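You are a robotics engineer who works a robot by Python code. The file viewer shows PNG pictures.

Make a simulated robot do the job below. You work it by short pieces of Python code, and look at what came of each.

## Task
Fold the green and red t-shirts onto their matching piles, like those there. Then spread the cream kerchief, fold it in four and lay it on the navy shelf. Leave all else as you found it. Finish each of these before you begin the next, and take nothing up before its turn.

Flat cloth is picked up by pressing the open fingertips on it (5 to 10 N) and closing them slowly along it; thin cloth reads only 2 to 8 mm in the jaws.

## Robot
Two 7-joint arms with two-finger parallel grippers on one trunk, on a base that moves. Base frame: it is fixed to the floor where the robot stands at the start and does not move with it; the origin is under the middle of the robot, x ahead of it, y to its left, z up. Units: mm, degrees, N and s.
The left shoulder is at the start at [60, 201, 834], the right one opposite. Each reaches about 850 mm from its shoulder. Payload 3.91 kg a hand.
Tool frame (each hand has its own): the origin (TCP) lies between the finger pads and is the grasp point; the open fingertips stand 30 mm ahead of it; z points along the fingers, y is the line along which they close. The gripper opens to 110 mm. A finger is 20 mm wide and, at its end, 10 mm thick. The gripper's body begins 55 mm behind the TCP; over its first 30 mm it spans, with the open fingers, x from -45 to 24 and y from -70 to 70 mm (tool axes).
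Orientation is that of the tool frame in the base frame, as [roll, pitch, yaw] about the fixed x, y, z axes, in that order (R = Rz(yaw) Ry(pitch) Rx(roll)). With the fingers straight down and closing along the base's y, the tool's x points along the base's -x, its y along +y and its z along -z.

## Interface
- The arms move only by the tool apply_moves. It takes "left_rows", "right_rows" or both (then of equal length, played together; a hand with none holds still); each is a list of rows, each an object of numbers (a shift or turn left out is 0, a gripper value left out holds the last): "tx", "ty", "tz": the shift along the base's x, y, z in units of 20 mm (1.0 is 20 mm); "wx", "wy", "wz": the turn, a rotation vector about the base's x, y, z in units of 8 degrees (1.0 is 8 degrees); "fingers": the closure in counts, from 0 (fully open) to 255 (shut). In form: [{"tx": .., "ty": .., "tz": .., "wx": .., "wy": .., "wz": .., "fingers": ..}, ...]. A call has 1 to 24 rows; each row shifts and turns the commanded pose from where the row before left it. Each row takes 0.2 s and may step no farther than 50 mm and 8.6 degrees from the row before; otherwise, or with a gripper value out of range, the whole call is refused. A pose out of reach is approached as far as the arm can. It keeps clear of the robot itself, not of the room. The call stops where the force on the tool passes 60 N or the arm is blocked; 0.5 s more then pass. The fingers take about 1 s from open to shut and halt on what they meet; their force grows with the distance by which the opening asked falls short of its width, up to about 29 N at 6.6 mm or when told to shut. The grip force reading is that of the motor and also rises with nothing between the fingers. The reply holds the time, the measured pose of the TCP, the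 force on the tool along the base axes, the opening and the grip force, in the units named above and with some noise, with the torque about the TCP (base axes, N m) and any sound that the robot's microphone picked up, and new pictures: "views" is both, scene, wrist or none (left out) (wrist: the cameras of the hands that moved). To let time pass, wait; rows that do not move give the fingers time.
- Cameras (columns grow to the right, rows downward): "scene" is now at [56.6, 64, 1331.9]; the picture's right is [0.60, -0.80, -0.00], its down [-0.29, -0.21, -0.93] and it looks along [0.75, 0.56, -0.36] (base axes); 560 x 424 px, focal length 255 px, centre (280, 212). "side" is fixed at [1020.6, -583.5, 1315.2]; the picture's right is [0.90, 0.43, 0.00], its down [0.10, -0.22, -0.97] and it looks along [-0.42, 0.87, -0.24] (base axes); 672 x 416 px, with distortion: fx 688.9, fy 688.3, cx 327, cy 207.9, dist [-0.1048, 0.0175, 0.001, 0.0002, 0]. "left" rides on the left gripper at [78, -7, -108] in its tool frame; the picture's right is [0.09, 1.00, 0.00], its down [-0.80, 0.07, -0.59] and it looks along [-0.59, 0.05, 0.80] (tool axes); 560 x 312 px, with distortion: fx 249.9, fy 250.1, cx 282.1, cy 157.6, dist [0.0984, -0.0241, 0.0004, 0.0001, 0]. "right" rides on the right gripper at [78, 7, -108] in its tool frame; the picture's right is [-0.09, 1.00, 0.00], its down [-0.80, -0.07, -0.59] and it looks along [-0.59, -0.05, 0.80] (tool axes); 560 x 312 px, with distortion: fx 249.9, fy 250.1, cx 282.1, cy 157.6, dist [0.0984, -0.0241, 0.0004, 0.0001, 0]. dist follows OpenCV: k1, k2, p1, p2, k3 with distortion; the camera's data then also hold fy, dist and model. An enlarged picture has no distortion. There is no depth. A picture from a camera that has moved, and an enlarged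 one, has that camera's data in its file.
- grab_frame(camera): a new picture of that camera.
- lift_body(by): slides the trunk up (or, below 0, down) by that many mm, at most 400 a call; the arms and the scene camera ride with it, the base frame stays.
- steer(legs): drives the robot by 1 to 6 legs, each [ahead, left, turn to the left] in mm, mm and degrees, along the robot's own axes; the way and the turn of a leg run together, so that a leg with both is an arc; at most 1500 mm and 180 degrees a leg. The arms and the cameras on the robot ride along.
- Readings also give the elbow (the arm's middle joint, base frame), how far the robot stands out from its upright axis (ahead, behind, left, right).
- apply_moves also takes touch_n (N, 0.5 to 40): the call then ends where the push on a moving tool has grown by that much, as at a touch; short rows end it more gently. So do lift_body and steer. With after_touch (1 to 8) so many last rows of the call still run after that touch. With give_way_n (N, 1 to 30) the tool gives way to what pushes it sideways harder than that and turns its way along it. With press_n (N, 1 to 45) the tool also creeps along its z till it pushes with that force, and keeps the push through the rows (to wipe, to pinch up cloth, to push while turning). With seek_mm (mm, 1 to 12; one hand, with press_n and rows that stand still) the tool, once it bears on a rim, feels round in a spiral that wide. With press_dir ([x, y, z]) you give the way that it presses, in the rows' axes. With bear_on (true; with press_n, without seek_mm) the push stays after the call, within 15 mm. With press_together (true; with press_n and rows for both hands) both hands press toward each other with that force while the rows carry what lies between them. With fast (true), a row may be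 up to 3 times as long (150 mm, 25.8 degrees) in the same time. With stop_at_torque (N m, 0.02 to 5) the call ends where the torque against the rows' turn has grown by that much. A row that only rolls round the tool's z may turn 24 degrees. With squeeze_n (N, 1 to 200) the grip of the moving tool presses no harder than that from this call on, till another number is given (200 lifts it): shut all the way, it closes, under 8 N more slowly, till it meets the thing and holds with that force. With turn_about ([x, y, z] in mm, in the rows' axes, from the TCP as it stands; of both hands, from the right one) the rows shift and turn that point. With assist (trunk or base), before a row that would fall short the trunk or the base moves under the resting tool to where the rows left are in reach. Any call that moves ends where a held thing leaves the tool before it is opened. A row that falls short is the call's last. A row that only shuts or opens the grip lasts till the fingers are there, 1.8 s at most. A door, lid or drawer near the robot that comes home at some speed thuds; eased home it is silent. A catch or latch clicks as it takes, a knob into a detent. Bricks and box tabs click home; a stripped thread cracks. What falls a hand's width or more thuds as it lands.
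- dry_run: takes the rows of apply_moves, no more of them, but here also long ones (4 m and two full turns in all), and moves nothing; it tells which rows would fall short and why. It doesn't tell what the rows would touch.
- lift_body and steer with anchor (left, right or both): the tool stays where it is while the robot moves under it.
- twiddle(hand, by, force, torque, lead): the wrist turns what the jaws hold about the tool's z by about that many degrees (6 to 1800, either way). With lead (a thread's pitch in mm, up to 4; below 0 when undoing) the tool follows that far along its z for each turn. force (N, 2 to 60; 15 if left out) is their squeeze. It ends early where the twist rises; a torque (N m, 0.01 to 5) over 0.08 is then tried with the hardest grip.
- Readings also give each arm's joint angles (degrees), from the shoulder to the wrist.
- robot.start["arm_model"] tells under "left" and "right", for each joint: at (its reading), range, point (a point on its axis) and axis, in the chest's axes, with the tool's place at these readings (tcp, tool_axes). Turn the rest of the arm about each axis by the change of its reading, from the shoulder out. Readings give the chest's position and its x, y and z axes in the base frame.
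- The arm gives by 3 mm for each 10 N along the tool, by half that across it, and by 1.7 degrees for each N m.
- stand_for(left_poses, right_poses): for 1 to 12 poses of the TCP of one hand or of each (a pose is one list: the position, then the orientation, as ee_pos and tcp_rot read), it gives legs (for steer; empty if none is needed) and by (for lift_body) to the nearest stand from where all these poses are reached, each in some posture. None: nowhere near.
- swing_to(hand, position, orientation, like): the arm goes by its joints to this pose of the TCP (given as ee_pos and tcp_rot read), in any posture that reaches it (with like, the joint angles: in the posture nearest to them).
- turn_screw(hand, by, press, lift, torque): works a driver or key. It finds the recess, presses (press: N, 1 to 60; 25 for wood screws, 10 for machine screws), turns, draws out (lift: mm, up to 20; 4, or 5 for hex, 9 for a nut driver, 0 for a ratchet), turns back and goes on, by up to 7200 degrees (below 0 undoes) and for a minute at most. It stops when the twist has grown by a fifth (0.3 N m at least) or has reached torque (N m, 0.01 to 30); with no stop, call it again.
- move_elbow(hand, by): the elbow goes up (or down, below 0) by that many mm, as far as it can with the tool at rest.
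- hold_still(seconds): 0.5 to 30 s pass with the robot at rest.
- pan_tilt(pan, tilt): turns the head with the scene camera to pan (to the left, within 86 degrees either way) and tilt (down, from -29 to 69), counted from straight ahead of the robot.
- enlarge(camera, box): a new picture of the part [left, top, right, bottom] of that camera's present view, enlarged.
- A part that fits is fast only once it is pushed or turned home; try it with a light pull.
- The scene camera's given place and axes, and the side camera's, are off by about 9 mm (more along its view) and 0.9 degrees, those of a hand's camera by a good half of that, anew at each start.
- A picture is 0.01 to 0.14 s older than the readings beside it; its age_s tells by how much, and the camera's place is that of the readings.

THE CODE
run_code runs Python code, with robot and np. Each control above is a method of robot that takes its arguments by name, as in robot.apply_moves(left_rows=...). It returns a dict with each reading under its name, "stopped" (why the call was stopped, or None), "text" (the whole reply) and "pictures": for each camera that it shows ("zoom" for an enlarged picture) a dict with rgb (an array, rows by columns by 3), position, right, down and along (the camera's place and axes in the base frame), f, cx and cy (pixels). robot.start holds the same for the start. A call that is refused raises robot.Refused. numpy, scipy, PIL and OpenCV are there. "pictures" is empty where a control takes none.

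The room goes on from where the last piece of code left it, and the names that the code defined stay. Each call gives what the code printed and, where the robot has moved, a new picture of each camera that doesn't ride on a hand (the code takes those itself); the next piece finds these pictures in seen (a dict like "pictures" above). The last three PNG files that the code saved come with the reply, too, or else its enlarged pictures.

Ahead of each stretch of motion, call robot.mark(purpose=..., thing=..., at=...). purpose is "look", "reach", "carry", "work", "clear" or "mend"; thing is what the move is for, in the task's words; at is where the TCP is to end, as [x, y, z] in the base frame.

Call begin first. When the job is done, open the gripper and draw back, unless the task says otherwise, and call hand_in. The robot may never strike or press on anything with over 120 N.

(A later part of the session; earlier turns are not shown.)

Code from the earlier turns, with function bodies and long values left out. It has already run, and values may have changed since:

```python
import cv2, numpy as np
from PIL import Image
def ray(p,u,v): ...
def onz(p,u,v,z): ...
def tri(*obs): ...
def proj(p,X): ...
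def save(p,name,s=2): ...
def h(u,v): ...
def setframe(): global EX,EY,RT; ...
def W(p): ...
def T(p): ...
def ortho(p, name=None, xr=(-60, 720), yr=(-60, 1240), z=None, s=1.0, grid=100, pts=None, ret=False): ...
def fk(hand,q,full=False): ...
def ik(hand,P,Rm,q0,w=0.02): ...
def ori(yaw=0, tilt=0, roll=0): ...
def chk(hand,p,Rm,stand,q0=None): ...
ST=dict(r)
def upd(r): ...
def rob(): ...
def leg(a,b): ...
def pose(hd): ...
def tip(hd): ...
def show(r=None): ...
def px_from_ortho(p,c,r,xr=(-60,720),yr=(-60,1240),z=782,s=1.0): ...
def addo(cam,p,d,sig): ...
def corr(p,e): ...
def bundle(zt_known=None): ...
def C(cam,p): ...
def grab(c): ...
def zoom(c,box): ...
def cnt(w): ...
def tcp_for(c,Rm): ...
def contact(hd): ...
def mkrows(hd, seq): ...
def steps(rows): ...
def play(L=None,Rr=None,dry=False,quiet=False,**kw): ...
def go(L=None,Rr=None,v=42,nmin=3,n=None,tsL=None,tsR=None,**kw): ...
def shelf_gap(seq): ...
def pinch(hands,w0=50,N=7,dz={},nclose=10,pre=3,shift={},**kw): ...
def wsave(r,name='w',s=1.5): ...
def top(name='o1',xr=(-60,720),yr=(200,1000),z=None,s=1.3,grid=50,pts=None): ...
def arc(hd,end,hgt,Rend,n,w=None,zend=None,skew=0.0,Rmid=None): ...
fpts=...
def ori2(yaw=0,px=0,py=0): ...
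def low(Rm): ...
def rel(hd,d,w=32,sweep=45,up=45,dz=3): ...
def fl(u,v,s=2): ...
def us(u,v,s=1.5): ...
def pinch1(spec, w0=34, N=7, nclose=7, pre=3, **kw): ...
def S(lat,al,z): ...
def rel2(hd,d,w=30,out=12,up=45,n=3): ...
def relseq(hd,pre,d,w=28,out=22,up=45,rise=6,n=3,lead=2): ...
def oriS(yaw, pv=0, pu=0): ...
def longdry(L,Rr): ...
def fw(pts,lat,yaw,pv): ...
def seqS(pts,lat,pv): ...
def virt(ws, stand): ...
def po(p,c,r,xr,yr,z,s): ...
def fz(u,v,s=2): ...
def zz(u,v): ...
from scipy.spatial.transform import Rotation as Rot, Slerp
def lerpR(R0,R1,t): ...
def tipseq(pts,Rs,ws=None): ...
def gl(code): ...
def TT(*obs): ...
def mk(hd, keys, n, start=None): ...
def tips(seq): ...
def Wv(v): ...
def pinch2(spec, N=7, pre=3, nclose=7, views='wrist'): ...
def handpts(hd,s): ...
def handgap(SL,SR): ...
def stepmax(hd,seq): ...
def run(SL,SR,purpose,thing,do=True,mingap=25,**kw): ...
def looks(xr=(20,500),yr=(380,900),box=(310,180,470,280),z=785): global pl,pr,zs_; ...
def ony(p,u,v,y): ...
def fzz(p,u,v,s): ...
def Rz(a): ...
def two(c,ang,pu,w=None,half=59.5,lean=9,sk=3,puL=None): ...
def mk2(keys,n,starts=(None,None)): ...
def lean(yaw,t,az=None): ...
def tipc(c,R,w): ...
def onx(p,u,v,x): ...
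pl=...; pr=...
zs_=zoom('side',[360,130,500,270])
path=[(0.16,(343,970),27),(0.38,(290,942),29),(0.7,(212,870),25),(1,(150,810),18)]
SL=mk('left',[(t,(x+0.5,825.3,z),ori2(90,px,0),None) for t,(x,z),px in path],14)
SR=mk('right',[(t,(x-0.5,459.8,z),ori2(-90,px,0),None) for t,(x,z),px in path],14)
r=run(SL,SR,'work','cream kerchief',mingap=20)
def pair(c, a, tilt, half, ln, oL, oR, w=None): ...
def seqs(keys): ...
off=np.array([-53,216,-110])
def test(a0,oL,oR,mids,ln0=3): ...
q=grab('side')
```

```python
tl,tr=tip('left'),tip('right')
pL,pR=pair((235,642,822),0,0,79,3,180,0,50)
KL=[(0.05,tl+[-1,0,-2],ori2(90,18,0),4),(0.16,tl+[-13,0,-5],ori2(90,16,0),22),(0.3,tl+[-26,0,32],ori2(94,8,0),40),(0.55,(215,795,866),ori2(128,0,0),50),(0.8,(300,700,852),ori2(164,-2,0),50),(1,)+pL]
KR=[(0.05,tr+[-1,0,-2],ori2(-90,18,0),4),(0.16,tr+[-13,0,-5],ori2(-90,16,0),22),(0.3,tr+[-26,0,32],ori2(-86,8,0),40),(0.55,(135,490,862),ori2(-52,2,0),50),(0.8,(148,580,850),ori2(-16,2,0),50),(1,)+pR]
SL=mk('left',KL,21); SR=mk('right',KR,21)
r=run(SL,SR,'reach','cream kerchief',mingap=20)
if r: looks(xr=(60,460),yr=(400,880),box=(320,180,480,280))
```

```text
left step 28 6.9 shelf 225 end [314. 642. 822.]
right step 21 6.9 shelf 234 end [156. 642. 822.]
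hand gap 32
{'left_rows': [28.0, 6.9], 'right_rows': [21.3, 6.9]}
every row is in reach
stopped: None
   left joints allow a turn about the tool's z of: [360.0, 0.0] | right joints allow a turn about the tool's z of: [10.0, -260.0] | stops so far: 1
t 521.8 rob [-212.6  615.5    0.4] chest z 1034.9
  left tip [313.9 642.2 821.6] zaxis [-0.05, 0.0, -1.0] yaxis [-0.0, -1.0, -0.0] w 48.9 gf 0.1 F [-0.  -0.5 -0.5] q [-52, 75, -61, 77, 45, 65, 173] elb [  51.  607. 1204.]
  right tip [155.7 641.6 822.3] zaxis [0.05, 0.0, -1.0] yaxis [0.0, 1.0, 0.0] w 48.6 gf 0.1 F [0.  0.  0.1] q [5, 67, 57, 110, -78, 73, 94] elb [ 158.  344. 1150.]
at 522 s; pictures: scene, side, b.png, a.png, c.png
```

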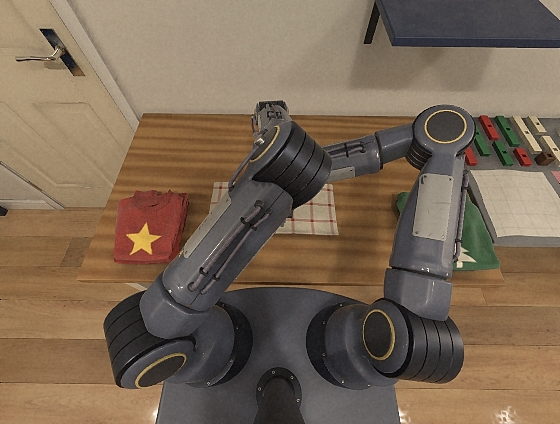

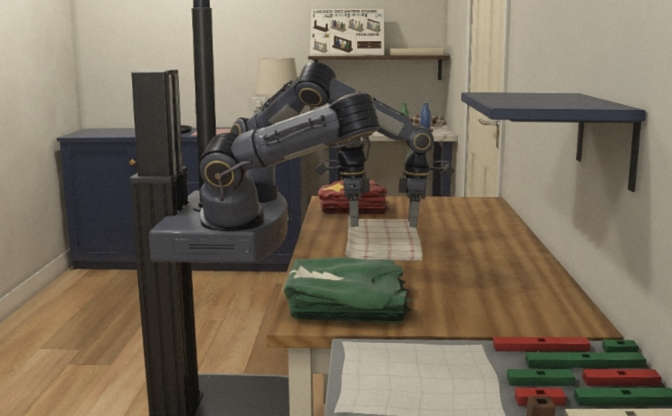

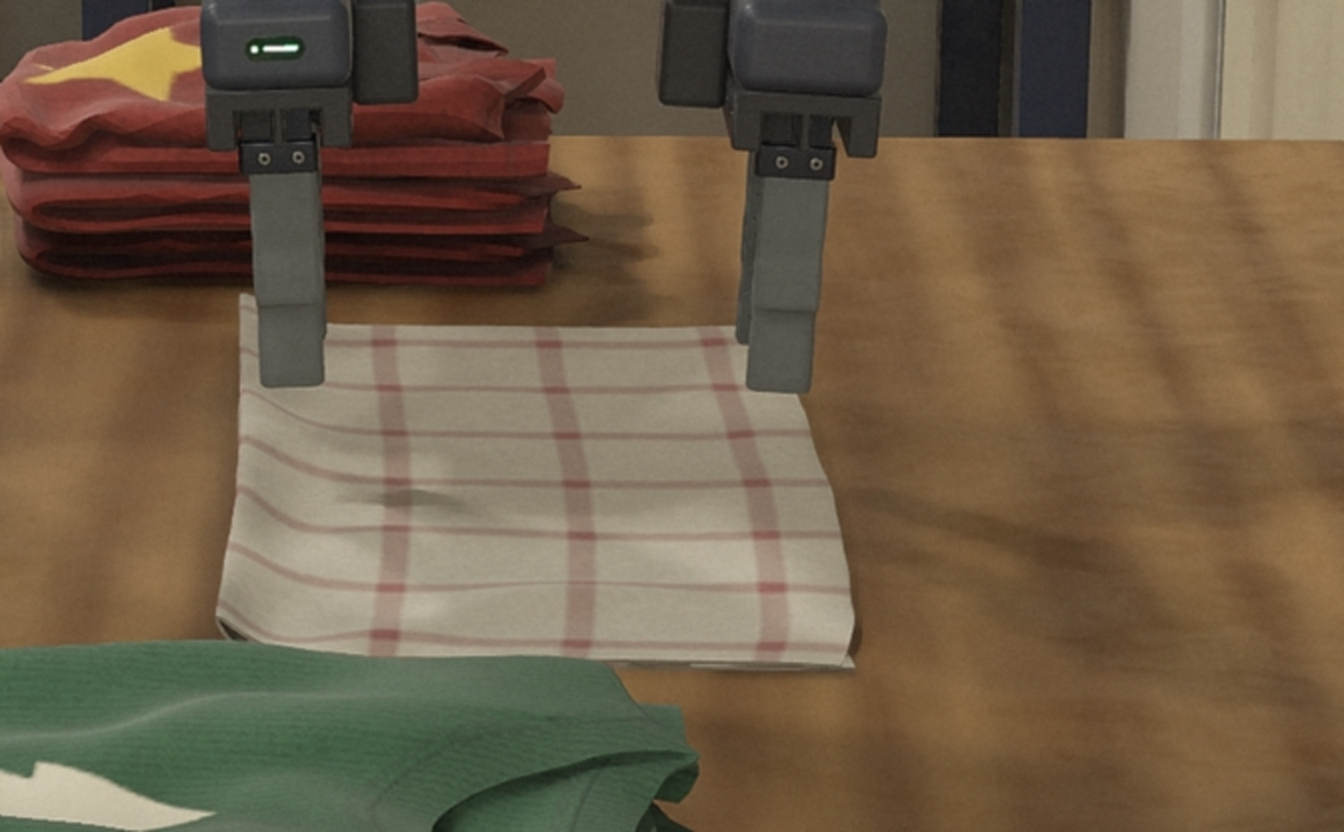

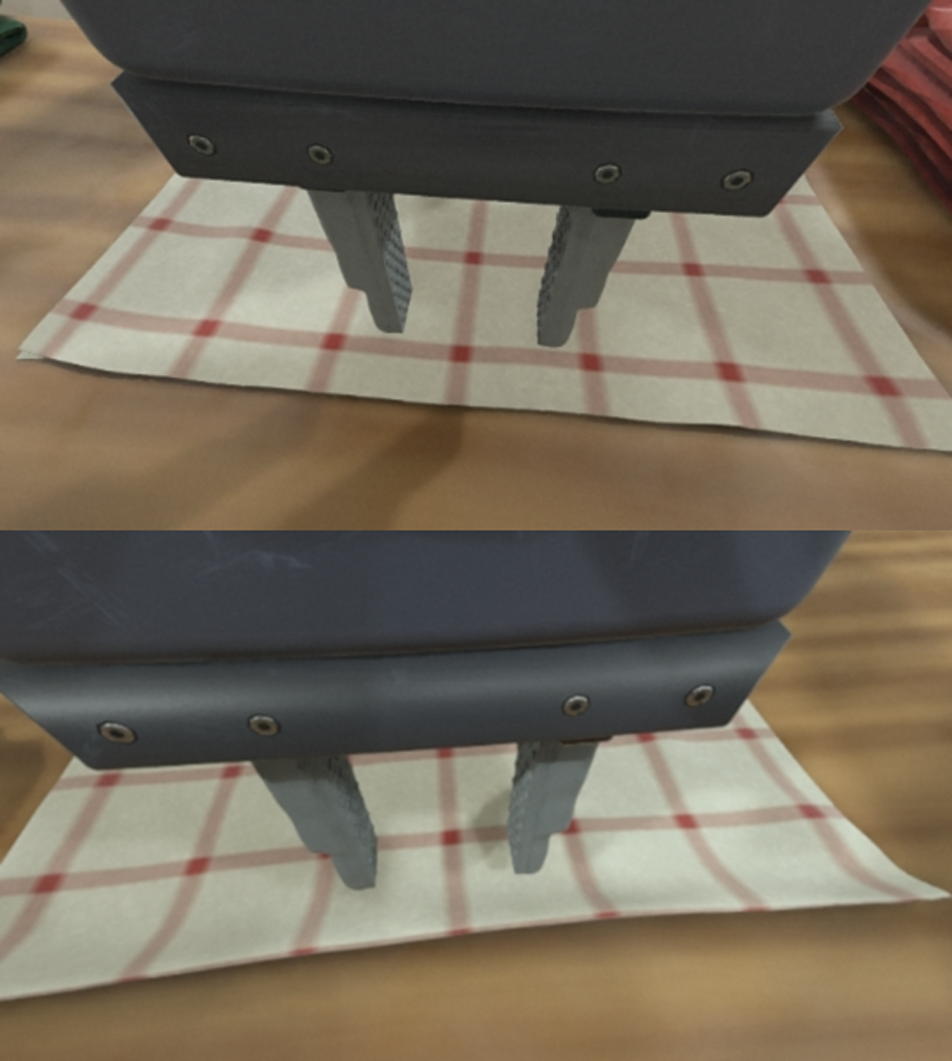

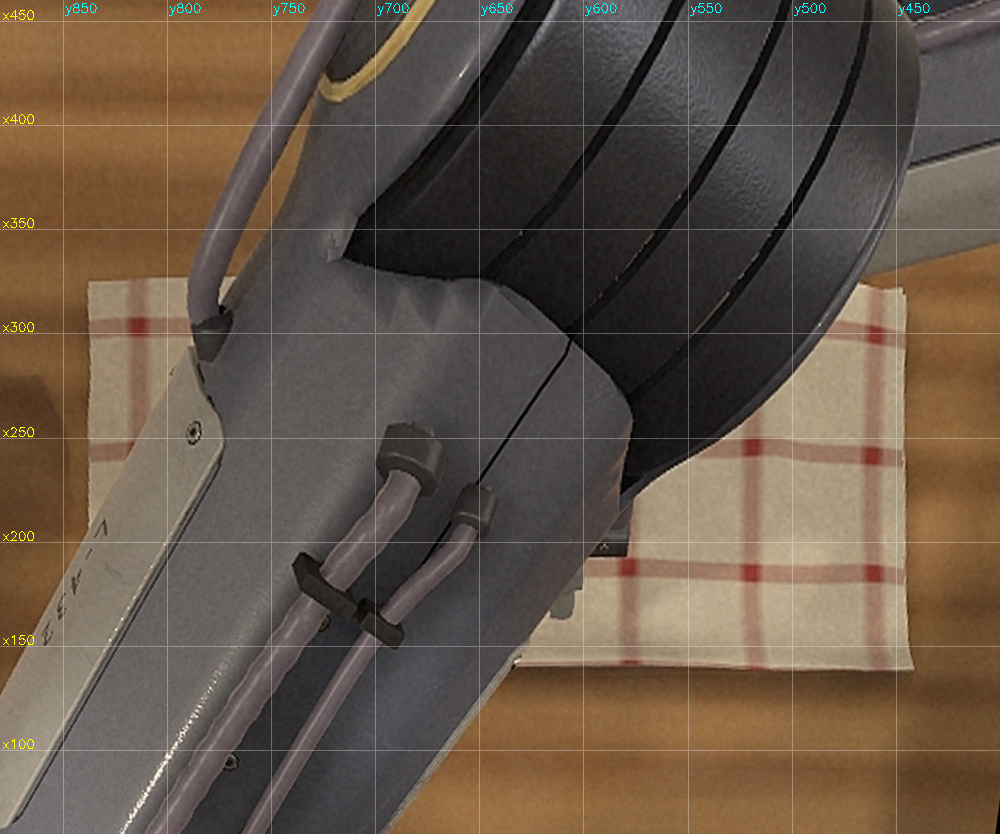

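```python
oL,oR,a0=180,0,0
K=[pair((235,642,781),a0,0,79,3,oL,oR),pair((245,642,900),a0,0,79,6,oL,oR),pair((255,642,980),8,0,79,7,oL,oR),pair((275,636,1030),25,6,79,9,oL,oR),pair((300,630,1080),45,15,79,9,oL,oR),pair((325,615,1140),68,30,79,9,oL,oR),pair((350,600,1200),90,45,79,9,oL,oR),pair((380,560,1285),90,60,79,9,oL,oR),
        pair(np.array((622,260,1395))+off,90,72,79,9,oL,oR),pair(np.array((530,260,1310))+off,90,55,79,9,oL,oR),pair(np.array((440,260,1225))+off,90,40,79,9,oL,oR)]
L,R=seqs(K); play(L,R,dry=True)
print(robot.start['arm_model']['left']['range'])
print(ST['left_joint angles'],ST['right_joint angles'])
d=robot.dry_run(left_rows=mkrows('left',L),right_rows=mkrows('right',R)); print(d.keys())
```

```text
{'left_rows': [204.6, 27.4], 'right_rows': [204.6, 27.4]}
left hand would fall short: row 3, 4, 5, 6, 7, 8, 9, 10, 11 (row 3: the arm would meet the other arm; short by 51.0 mm and 5.0 degrees; another posture of the arm reaches the last pose; with assist the robot looks for a place from which the rows are in reach)
right hand would fall short: row 2, 3 (row 2: the arm would meet the other arm; short by 73.0 mm and 2.0 degrees; another posture of the arm reaches the last pose; with assist the robot looks for a place from which the rows are in reach)
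[[-129.0, 129.0], [-84.0, 118.0], [-147.0, 147.0], [2.0, 152.0], [-164.0, 164.0], [-115.0, 115.0], [-172.0, 172.0]]
[-51.7, 75.2, -60.9, 77.2, 44.9, 65.0, 172.7] [5.1, 67.0, 57.2, 110.3, -77.6, 73.0, 94.1]
dict_keys(['stopped', 'text', 'left hand would fall short', 'right hand would fall short', 'pictures'])
at 522 s; pictures: scene, side
```

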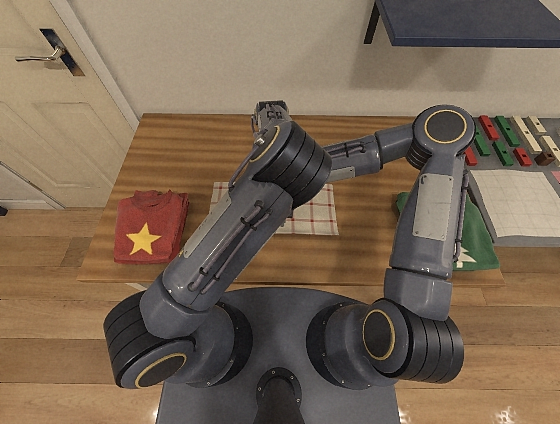

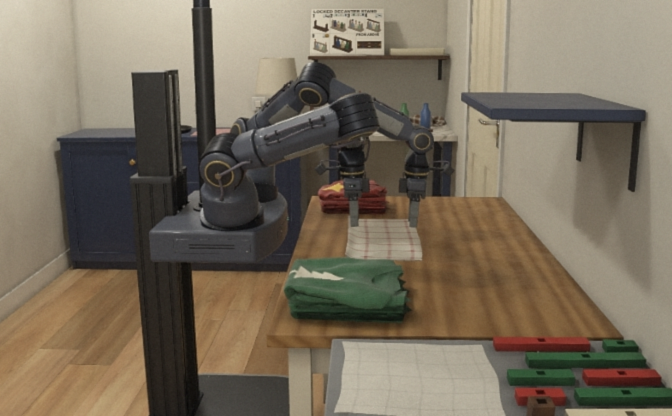

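```python
def test2(oL,rolls,ln0=5):
    oR,a0=0,0
    K=[]
    pr_=pair((234,642,822),0,0,78,ln0,oL,oR)[1]
    for y_ in rolls: K.append((((330,642,826),ori2(y_,-ln0,0)),pr_))
    K+=[pair((234,642,800),a0,0,78,ln0,oL,oR),pair((234,642,781),a0,0,78,ln0,oL,oR),pair((245,642,900),a0,0,78,7,oL,oR),pair((255,642,980),8,0,78,8,oL,oR),pair((275,636,1030),25,6,78,9,oL,oR),pair((300,630,1080),45,15,78,9,oL,oR),pair((325,615,1140),68,30,78,9,oL,oR),pair((350,600,1200),90,45,78,9,oL,oR),pair((380,560,1285),90,60,78,9,oL,oR),
        pair(np.array((622,260,1395))+off,90,72,78,9,oL,oR),pair(np.array((530,260,1310))+off,90,55,78,9,oL,oR),pair(np.array((440,260,1225))+off,90,40,78,9,oL,oR)]
    L,R=seqs(K); print(handgap(L,R)); play(L,R,dry=True)
print('b'); test2(0,[120,60,0])
print('a'); test2(-180,[120,60,0,-60,-120,-180],3)
```

```text
b
[48, 60, 33, 18, 18, 25, 29, 34, 34, 34, 34, 34, 34, 34, 34]
{'left_rows': [204.6, 60.0], 'right_rows': [204.6, 27.4]}
every row is in reach
a
[40, 52, 25, 52, 40, 57, 39, 39, 58, 63, 68, 68, 68, 68, 68, 68, 68, 68]
{'left_rows': [204.6, 60.0], 'right_rows': [204.6, 27.4]}
every row is in reach
at 522 s; pictures: scene, side
```

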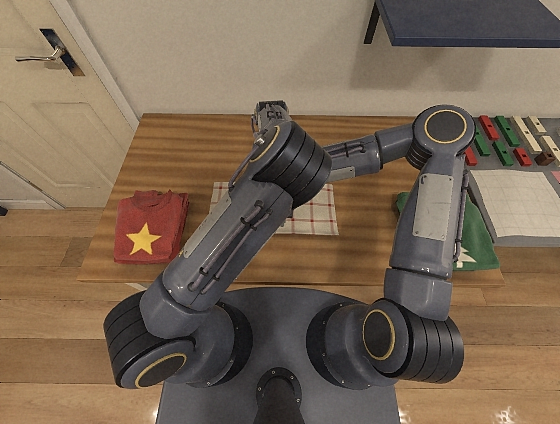

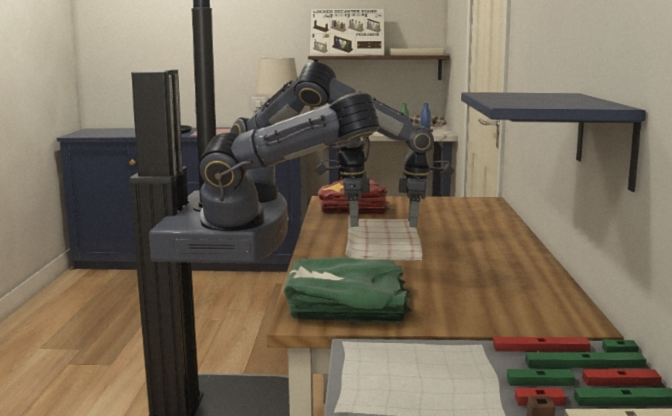

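```python
A=ortho(pl,'a',xr=(250,360),yr=(420,860),z=782,s=2.6,grid=20,pts=fpts('left')); ortho(pr,'b',xr=(110,220),yr=(420,860),z=782,s=2.6,grid=20,pts=fpts('right'))
Image.fromarray(np.vstack([np.array(Image.open('a.png')),np.array(Image.open('b.png'))])).save('a.png')
z=zoom('left',[200,40,380,130]); save(z['rgb'][::-1,::-1],'b',2)
save(zoom('side',[340,215,380,265]),'c',1.5)
```

```text
at 522 s; pictures: a.png, b.png, c.png
```

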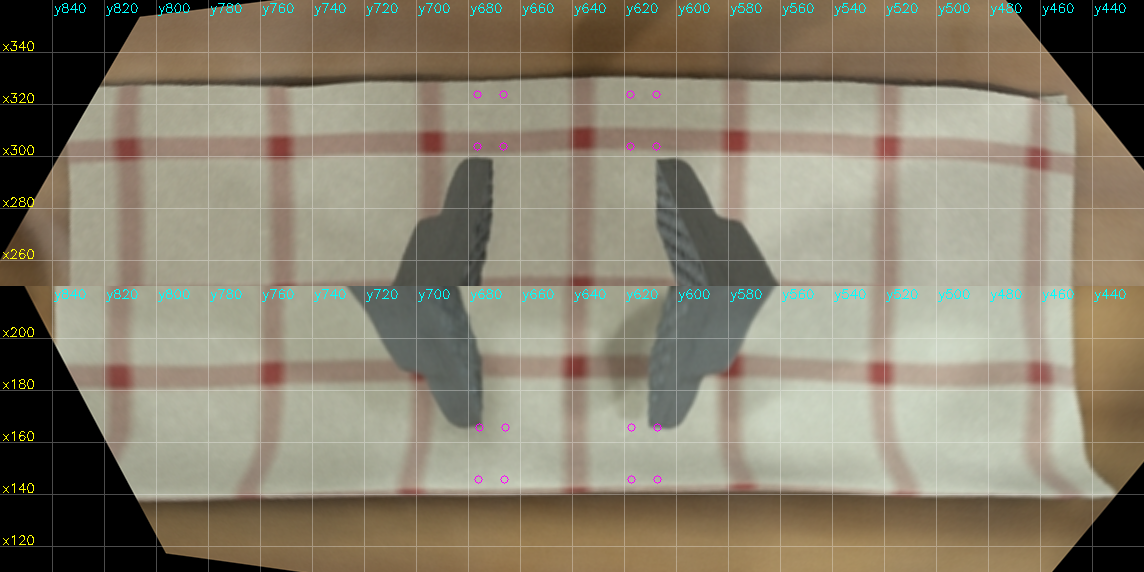

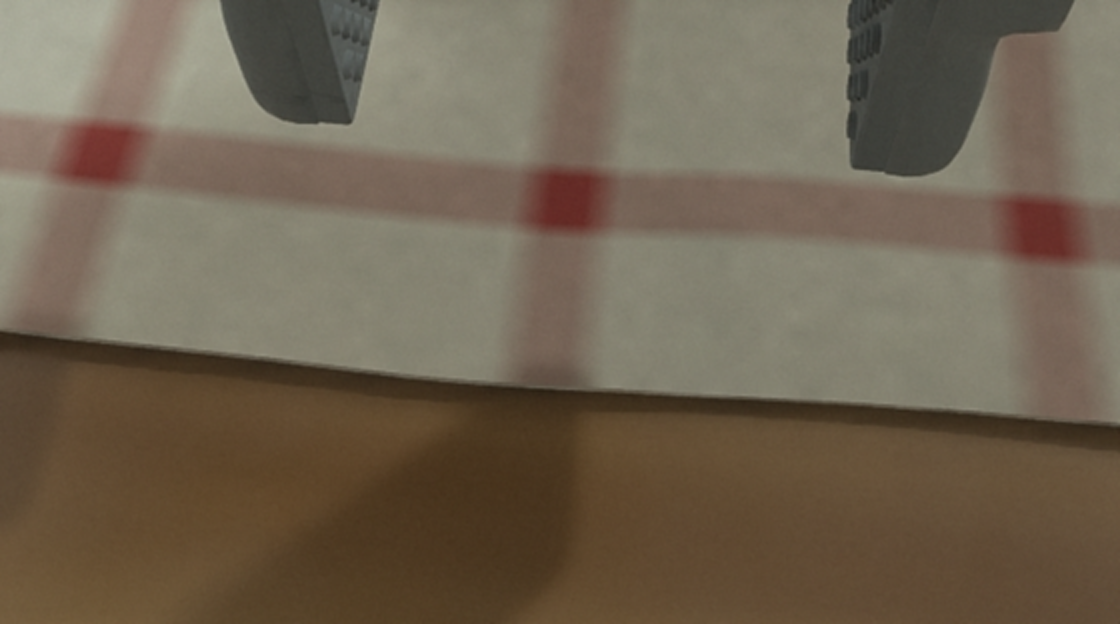

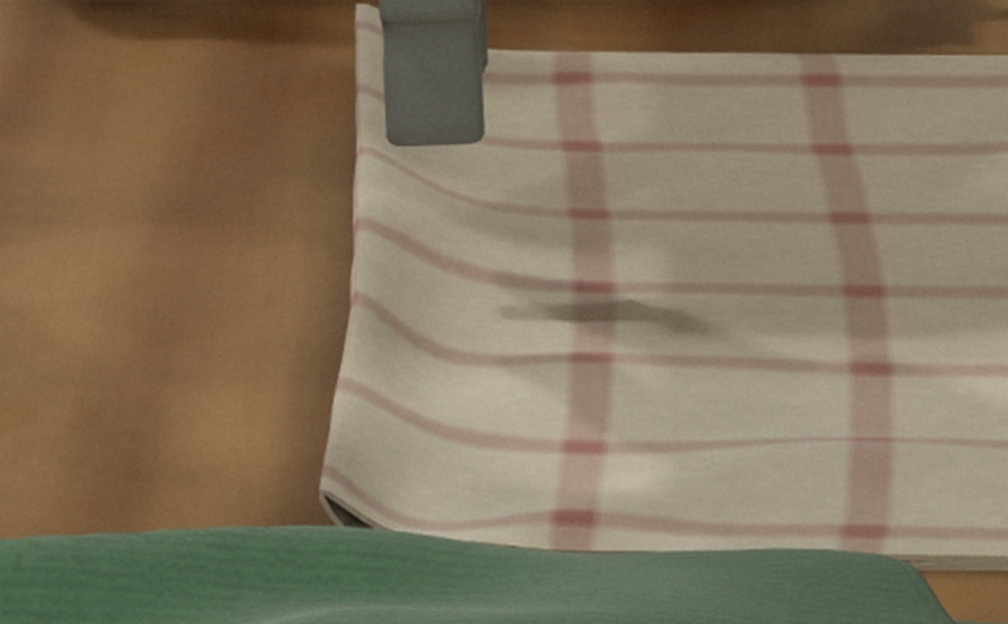

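```python
pL,pR=pair((226,641.2,788),0,0,78,5,0,0)
KL=[(0.2,(320,642,822),ori2(155,-4,0),None),(0.5,(322,642,818),ori2(85,-5,0),None),(0.8,(314,641.5,806),ori2(16,-5,0),None),(1,)+pL]
KR=[(0.5,(152,641.5,820),ori2(0,4,0),None),(0.8,(149,641.2,808),ori2(0,5,0),None),(1,)+pR]
SL=mk('left',KL,13); SR=mk('right',KR,13)
print(stepmax('left',SL),handgap(SL,SR))
t=play(SL,SR,dry=True)
if 'every row' in t:
    robot.mark(purpose='reach',thing='cream kerchief',at=W(SL[-1][0]).tolist())
    r=play(SL,SR,fast=True)
    looks(xr=(60,460),yr=(400,880),box=(320,150,480,280))
```

```text
(np.float64(10.404403376851587), np.float64(17.95031568967541)) [40, 42, 41, 40, 45, 52, 53, 57, 45, 30, 24, 16, 18]
{'left_rows': [10.4, 18.0], 'right_rows': [10.2, 0.3]}
every row is in reach
stopped: None
   left joints allow a turn about the tool's z of: [220.0, -180.0] | right joints allow a turn about the tool's z of: [70.0, -270.0] | stops so far: 1
t 524.9 rob [-212.6  615.5    0.4] chest z 1034.5
  left tip [303.6 642.  788.6] zaxis [-0.09, 0.01, -1.0] yaxis [0.0, 1.0, 0.01] w 48.9 gf 0.0 F [-0.5 -0.6 -0.3] q [-33, 64, -23, 78, 4, 53, 18] elb [ 103.  716. 1232.]
  right tip [148.3 641.3 787.8] zaxis [0.09, -0.0, -1.0] yaxis [-0.0, 1.0, -0.0] w 48.6 gf 0.1 F [-0.4 -0.2  0.1] q [4, 70, 52, 113, -85, 69, 100] elb [ 164.  356. 1139.]
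at 525 s; pictures: scene, side, b.png, a.png, c.png
```

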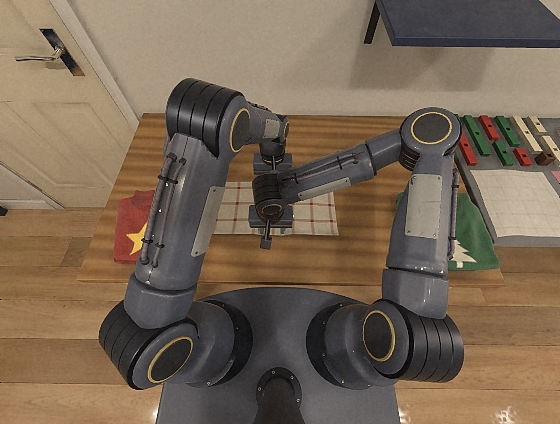

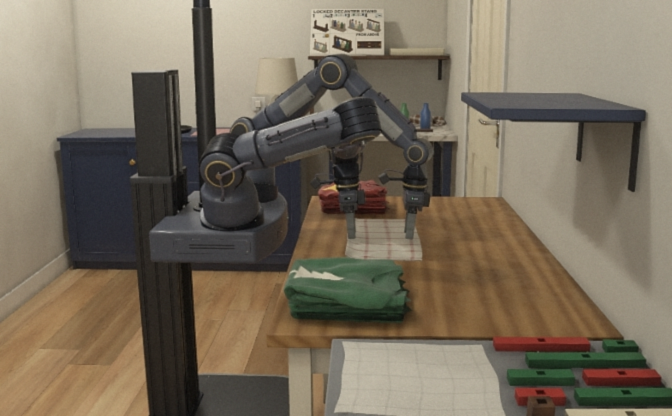

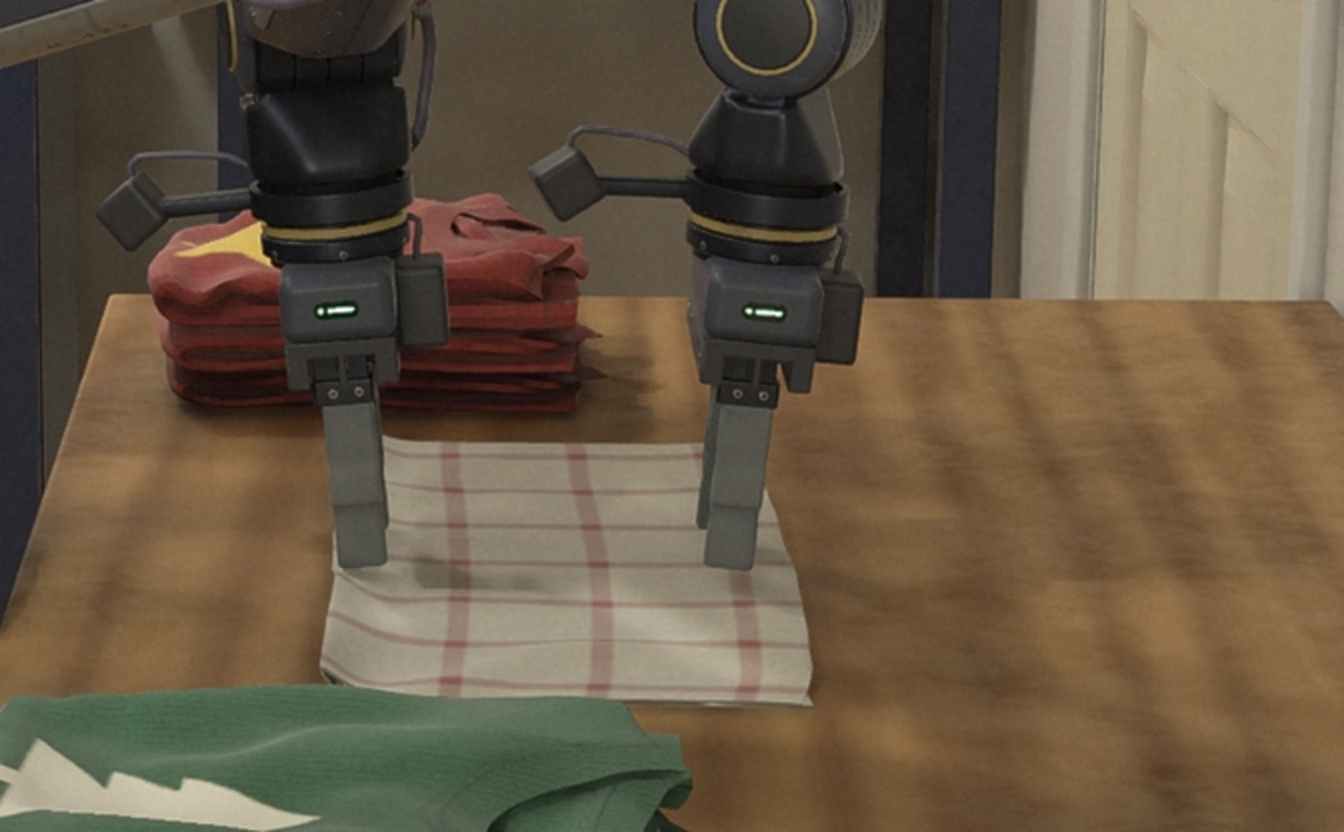

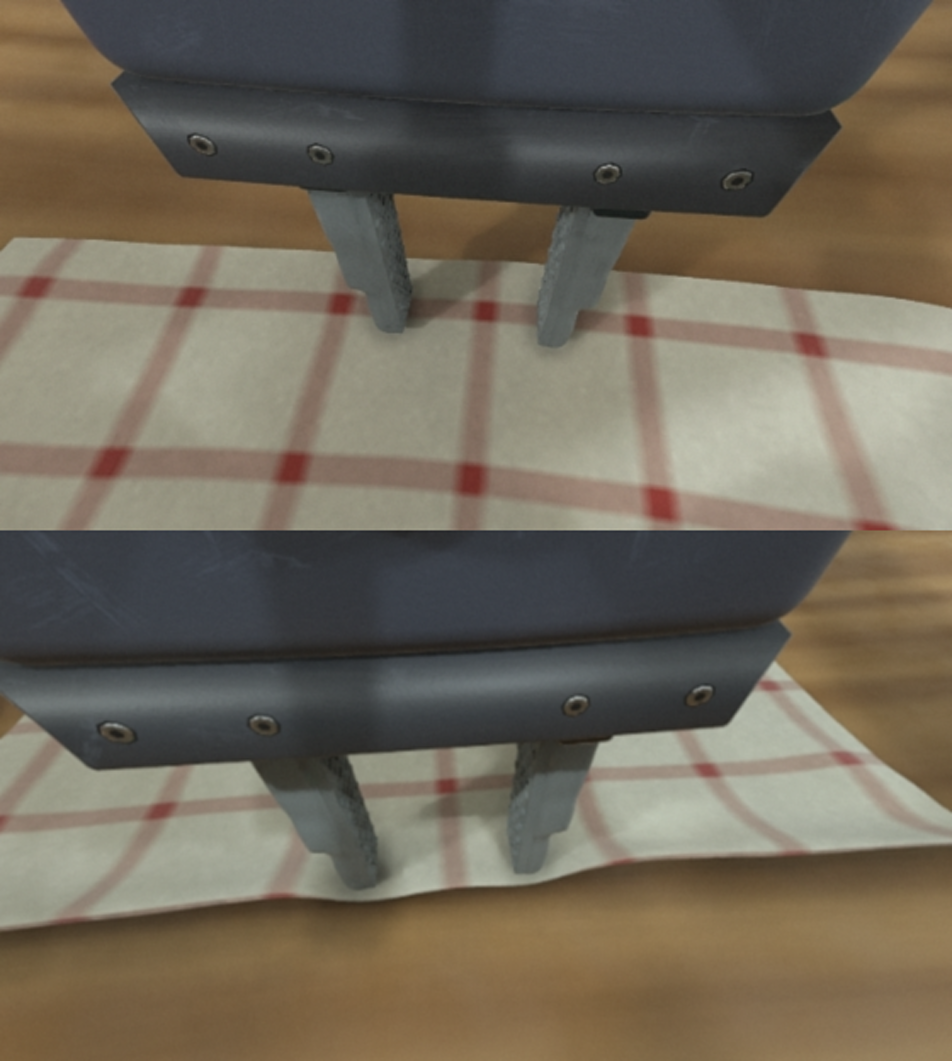

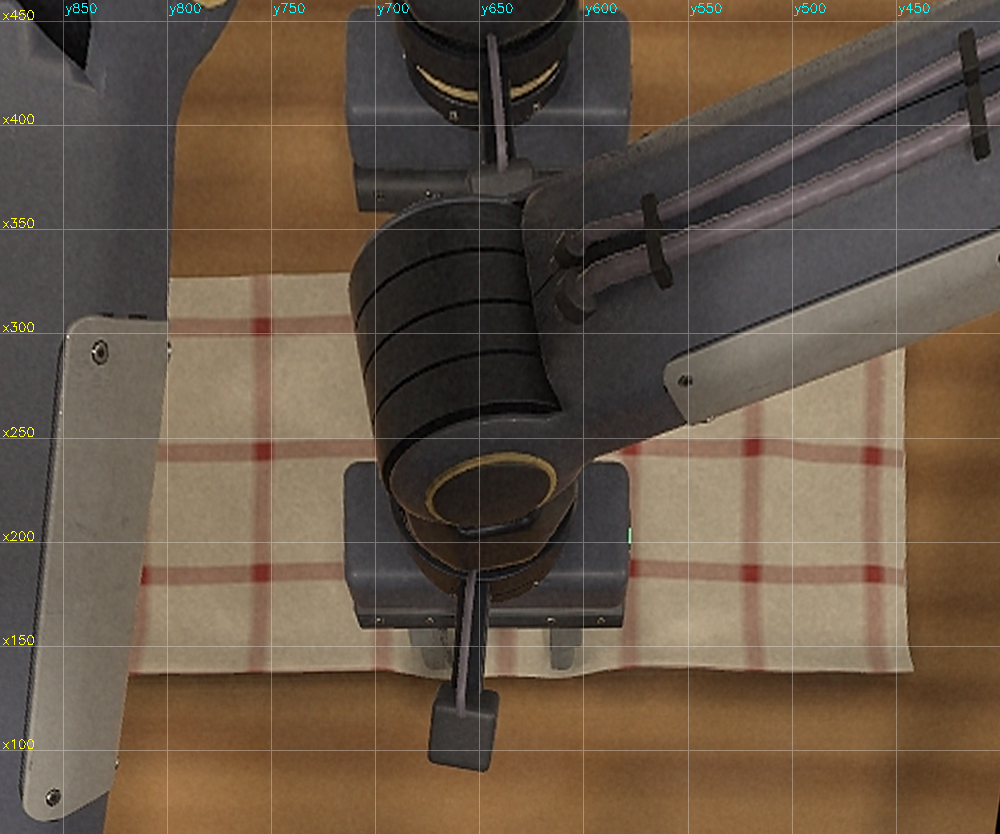

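```python
pL,pR=pair((226,641.2,786),0,0,78,2.5,0,0)
SL=mk('left',[(1,)+pL],2); SR=mk('right',[(1,)+pR],2)
r=run(SL,SR,'reach','cream kerchief',quiet=True)
if r:
    pinch2({'left':(0,0),'right':(0,0)},N=8,pre=3,nclose=10)
    looks(xr=(60,460),yr=(400,880),box=(320,180,480,280))
```

```text
left step 1 1.4 shelf 242 end [304. 641. 786.]
right step 1 1.4 shelf 329 end [148. 641. 786.]
hand gap 14
{'left_rows': [1.4, 1.4], 'right_rows': [1.0, 1.4]}
every row is in reach
stopped: None
   left joints allow a turn about the tool's z of: [230.0, -180.0] | right joints allow a turn about the tool's z of: [180.0, -270.0] | stops so far: 1
t 529.9 rob [-212.6  615.5    0.4] chest z 1034.5
  left tip [304.7 640.6 782.7] zaxis [-0.04, -0.0, -1.0] yaxis [-0.0, 1.0, -0.0] w 4.4 gf 28.6 F [ 0.3 -1.2  7.8] q [-33, 63, -23, 80, 4, 48, 18] elb [  99.  715. 1235.]
  right tip [147.5 642.1 781.9] zaxis [0.05, 0.0, -1.0] yaxis [-0.0, 1.0, 0.0] w 4.2 gf 28.4 F [-0.1  0.6  7. ] q [4, 70, 52, 112, -83, 68, 97] elb [ 166.  353. 1132.]
at 530 s; pictures: scene, side, b.png, a.png, c.png
```

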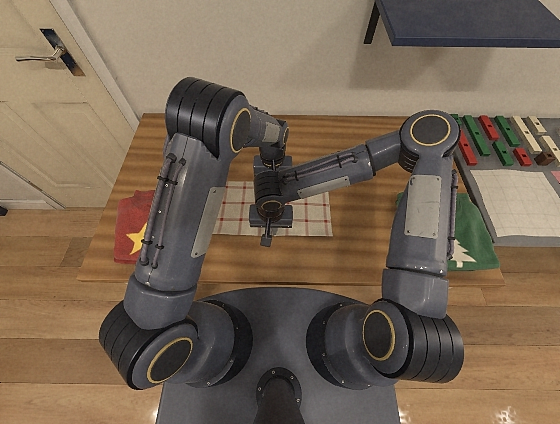

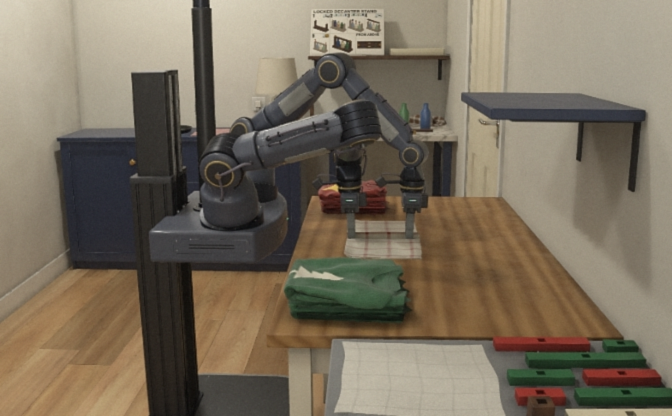

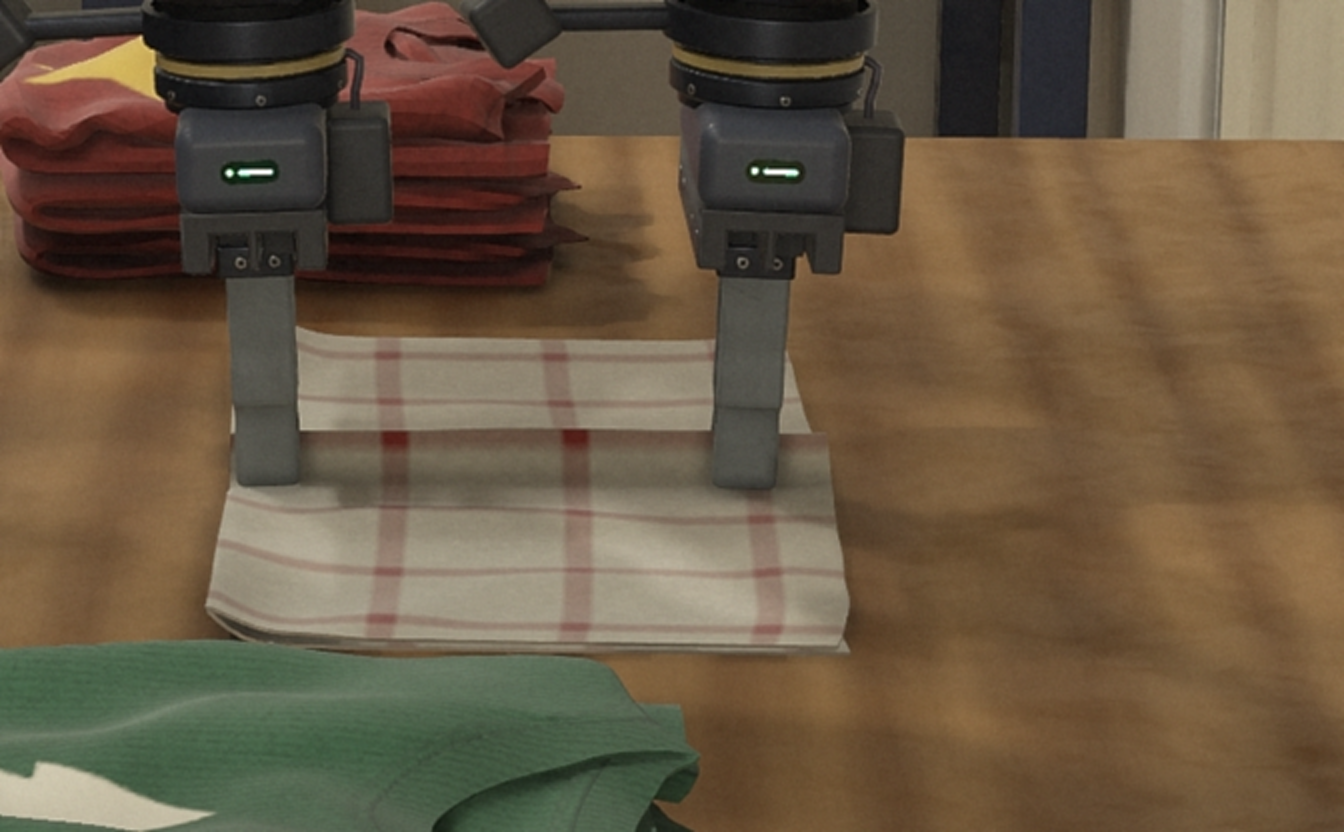

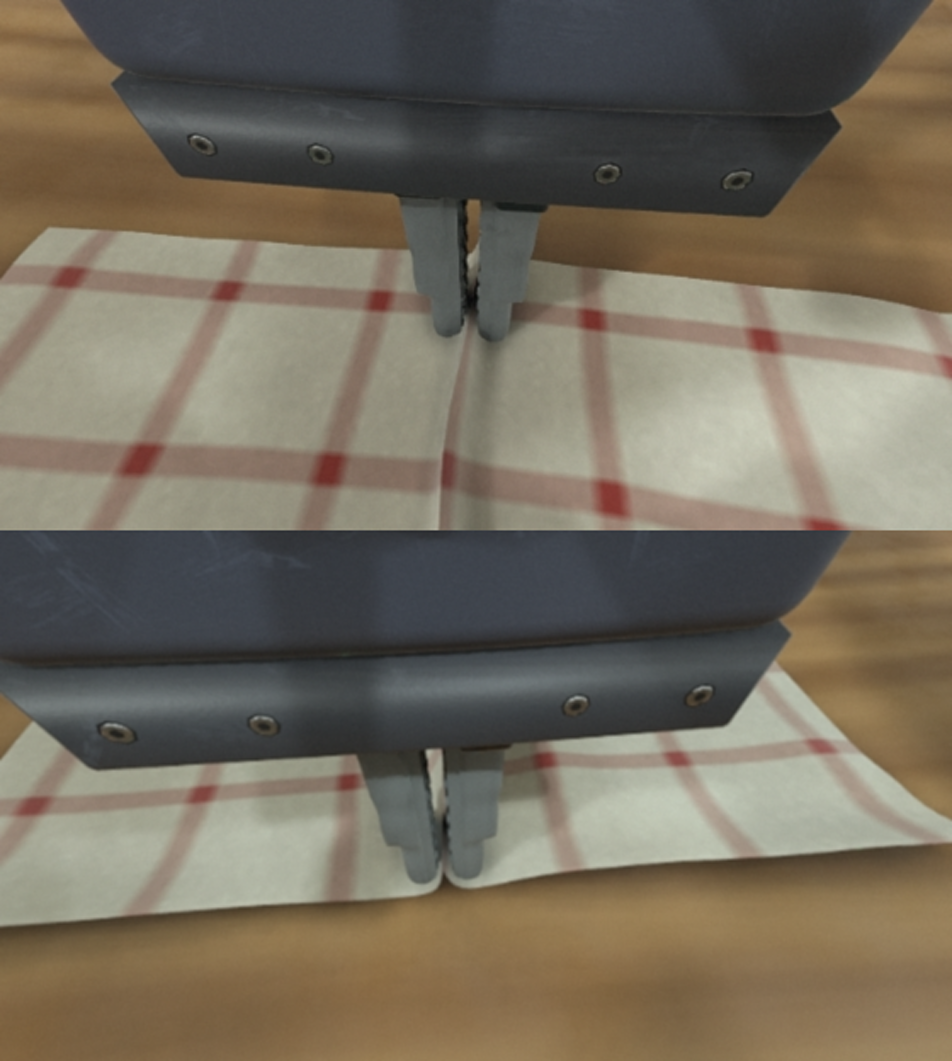

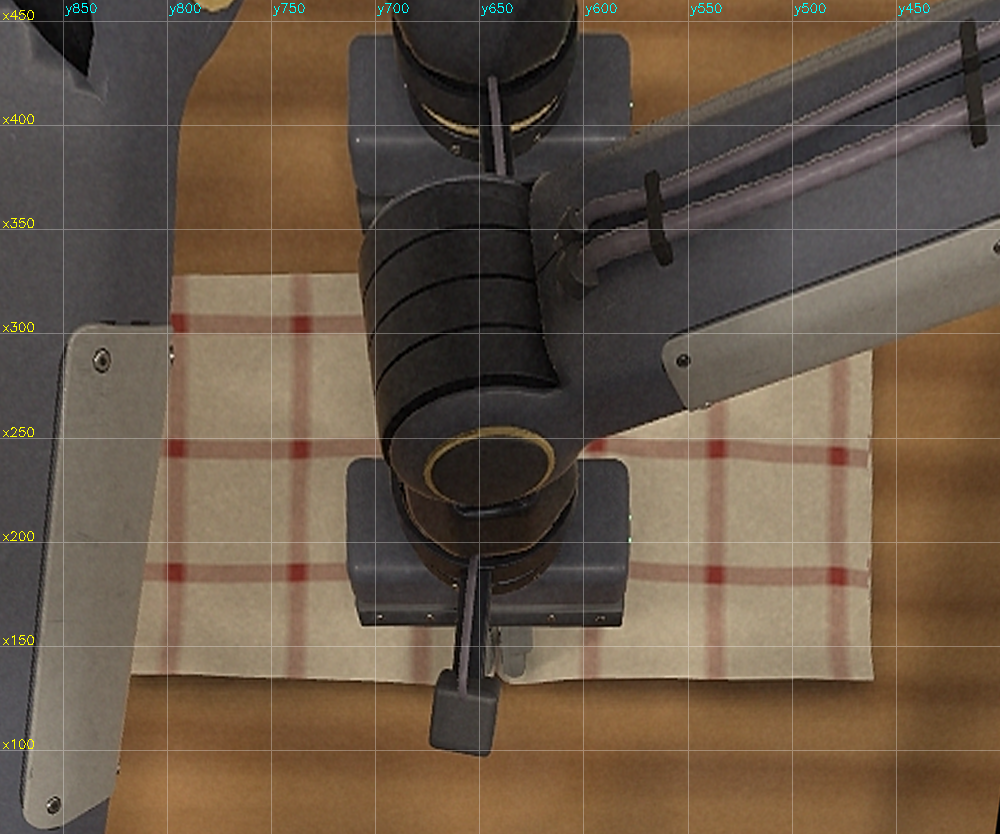

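```python
keys=[(0.15,pair((226,641.3,793),0,0,78.5,2.5,0,0)),(0.6,pair((236,641,905),0,0,78.3,4,0,0)),(1,pair((256,638,1000),10,0,78,5,0,0))]
SL,SR=mk2(keys,12)
r=run(SL,SR,'work','cream kerchief')
if r:
    zs_=zoom('side',[320,130,460,270]); save(zs_,'b',2)
    pl=grab('left'); pr=grab('right'); save(np.vstack([pl['rgb'][::-1,::-1],pr['rgb'][::-1,::-1]]),'c',1.7)
```

```text
left step 27 2.1 shelf 195 end [ 333.  652. 1000.]
right step 27 2.1 shelf 257 end [ 179.  624. 1000.]
hand gap 13
{'left_rows': [26.6, 2.1], 'right_rows': [26.9, 2.1]}
every row is in reach
stopped: None
   left joints allow a turn about the tool's z of: [220.0, -60.0] | right joints allow a turn about the tool's z of: [120.0, -250.0] | stops so far: 1
t 532.9 rob [-212.6  615.5    0.4] chest z 1033.9
  left tip [332.5 651.9 997. ] zaxis [-0.09, -0.01, -1.0] yaxis [-0.17, 0.99, 0.0] w 4.4 gf 29.1 F [-0.2 -0.7 -0.9] q [-36, 51, -27, 59, 4, 84, 27] elb [  58.  746. 1289.]
  right tip [179.7 623.5 996.8] zaxis [0.08, 0.02, -1.0] yaxis [-0.17, 0.98, 0.0] w 4.2 gf 28.6 F [-0.4 -0.3 -0.4] q [7, 51, 74, 99, -59, 90, 71] elb [ 108.  313. 1225.]
at 534 s; pictures: scene, side, b.png, c.png
```

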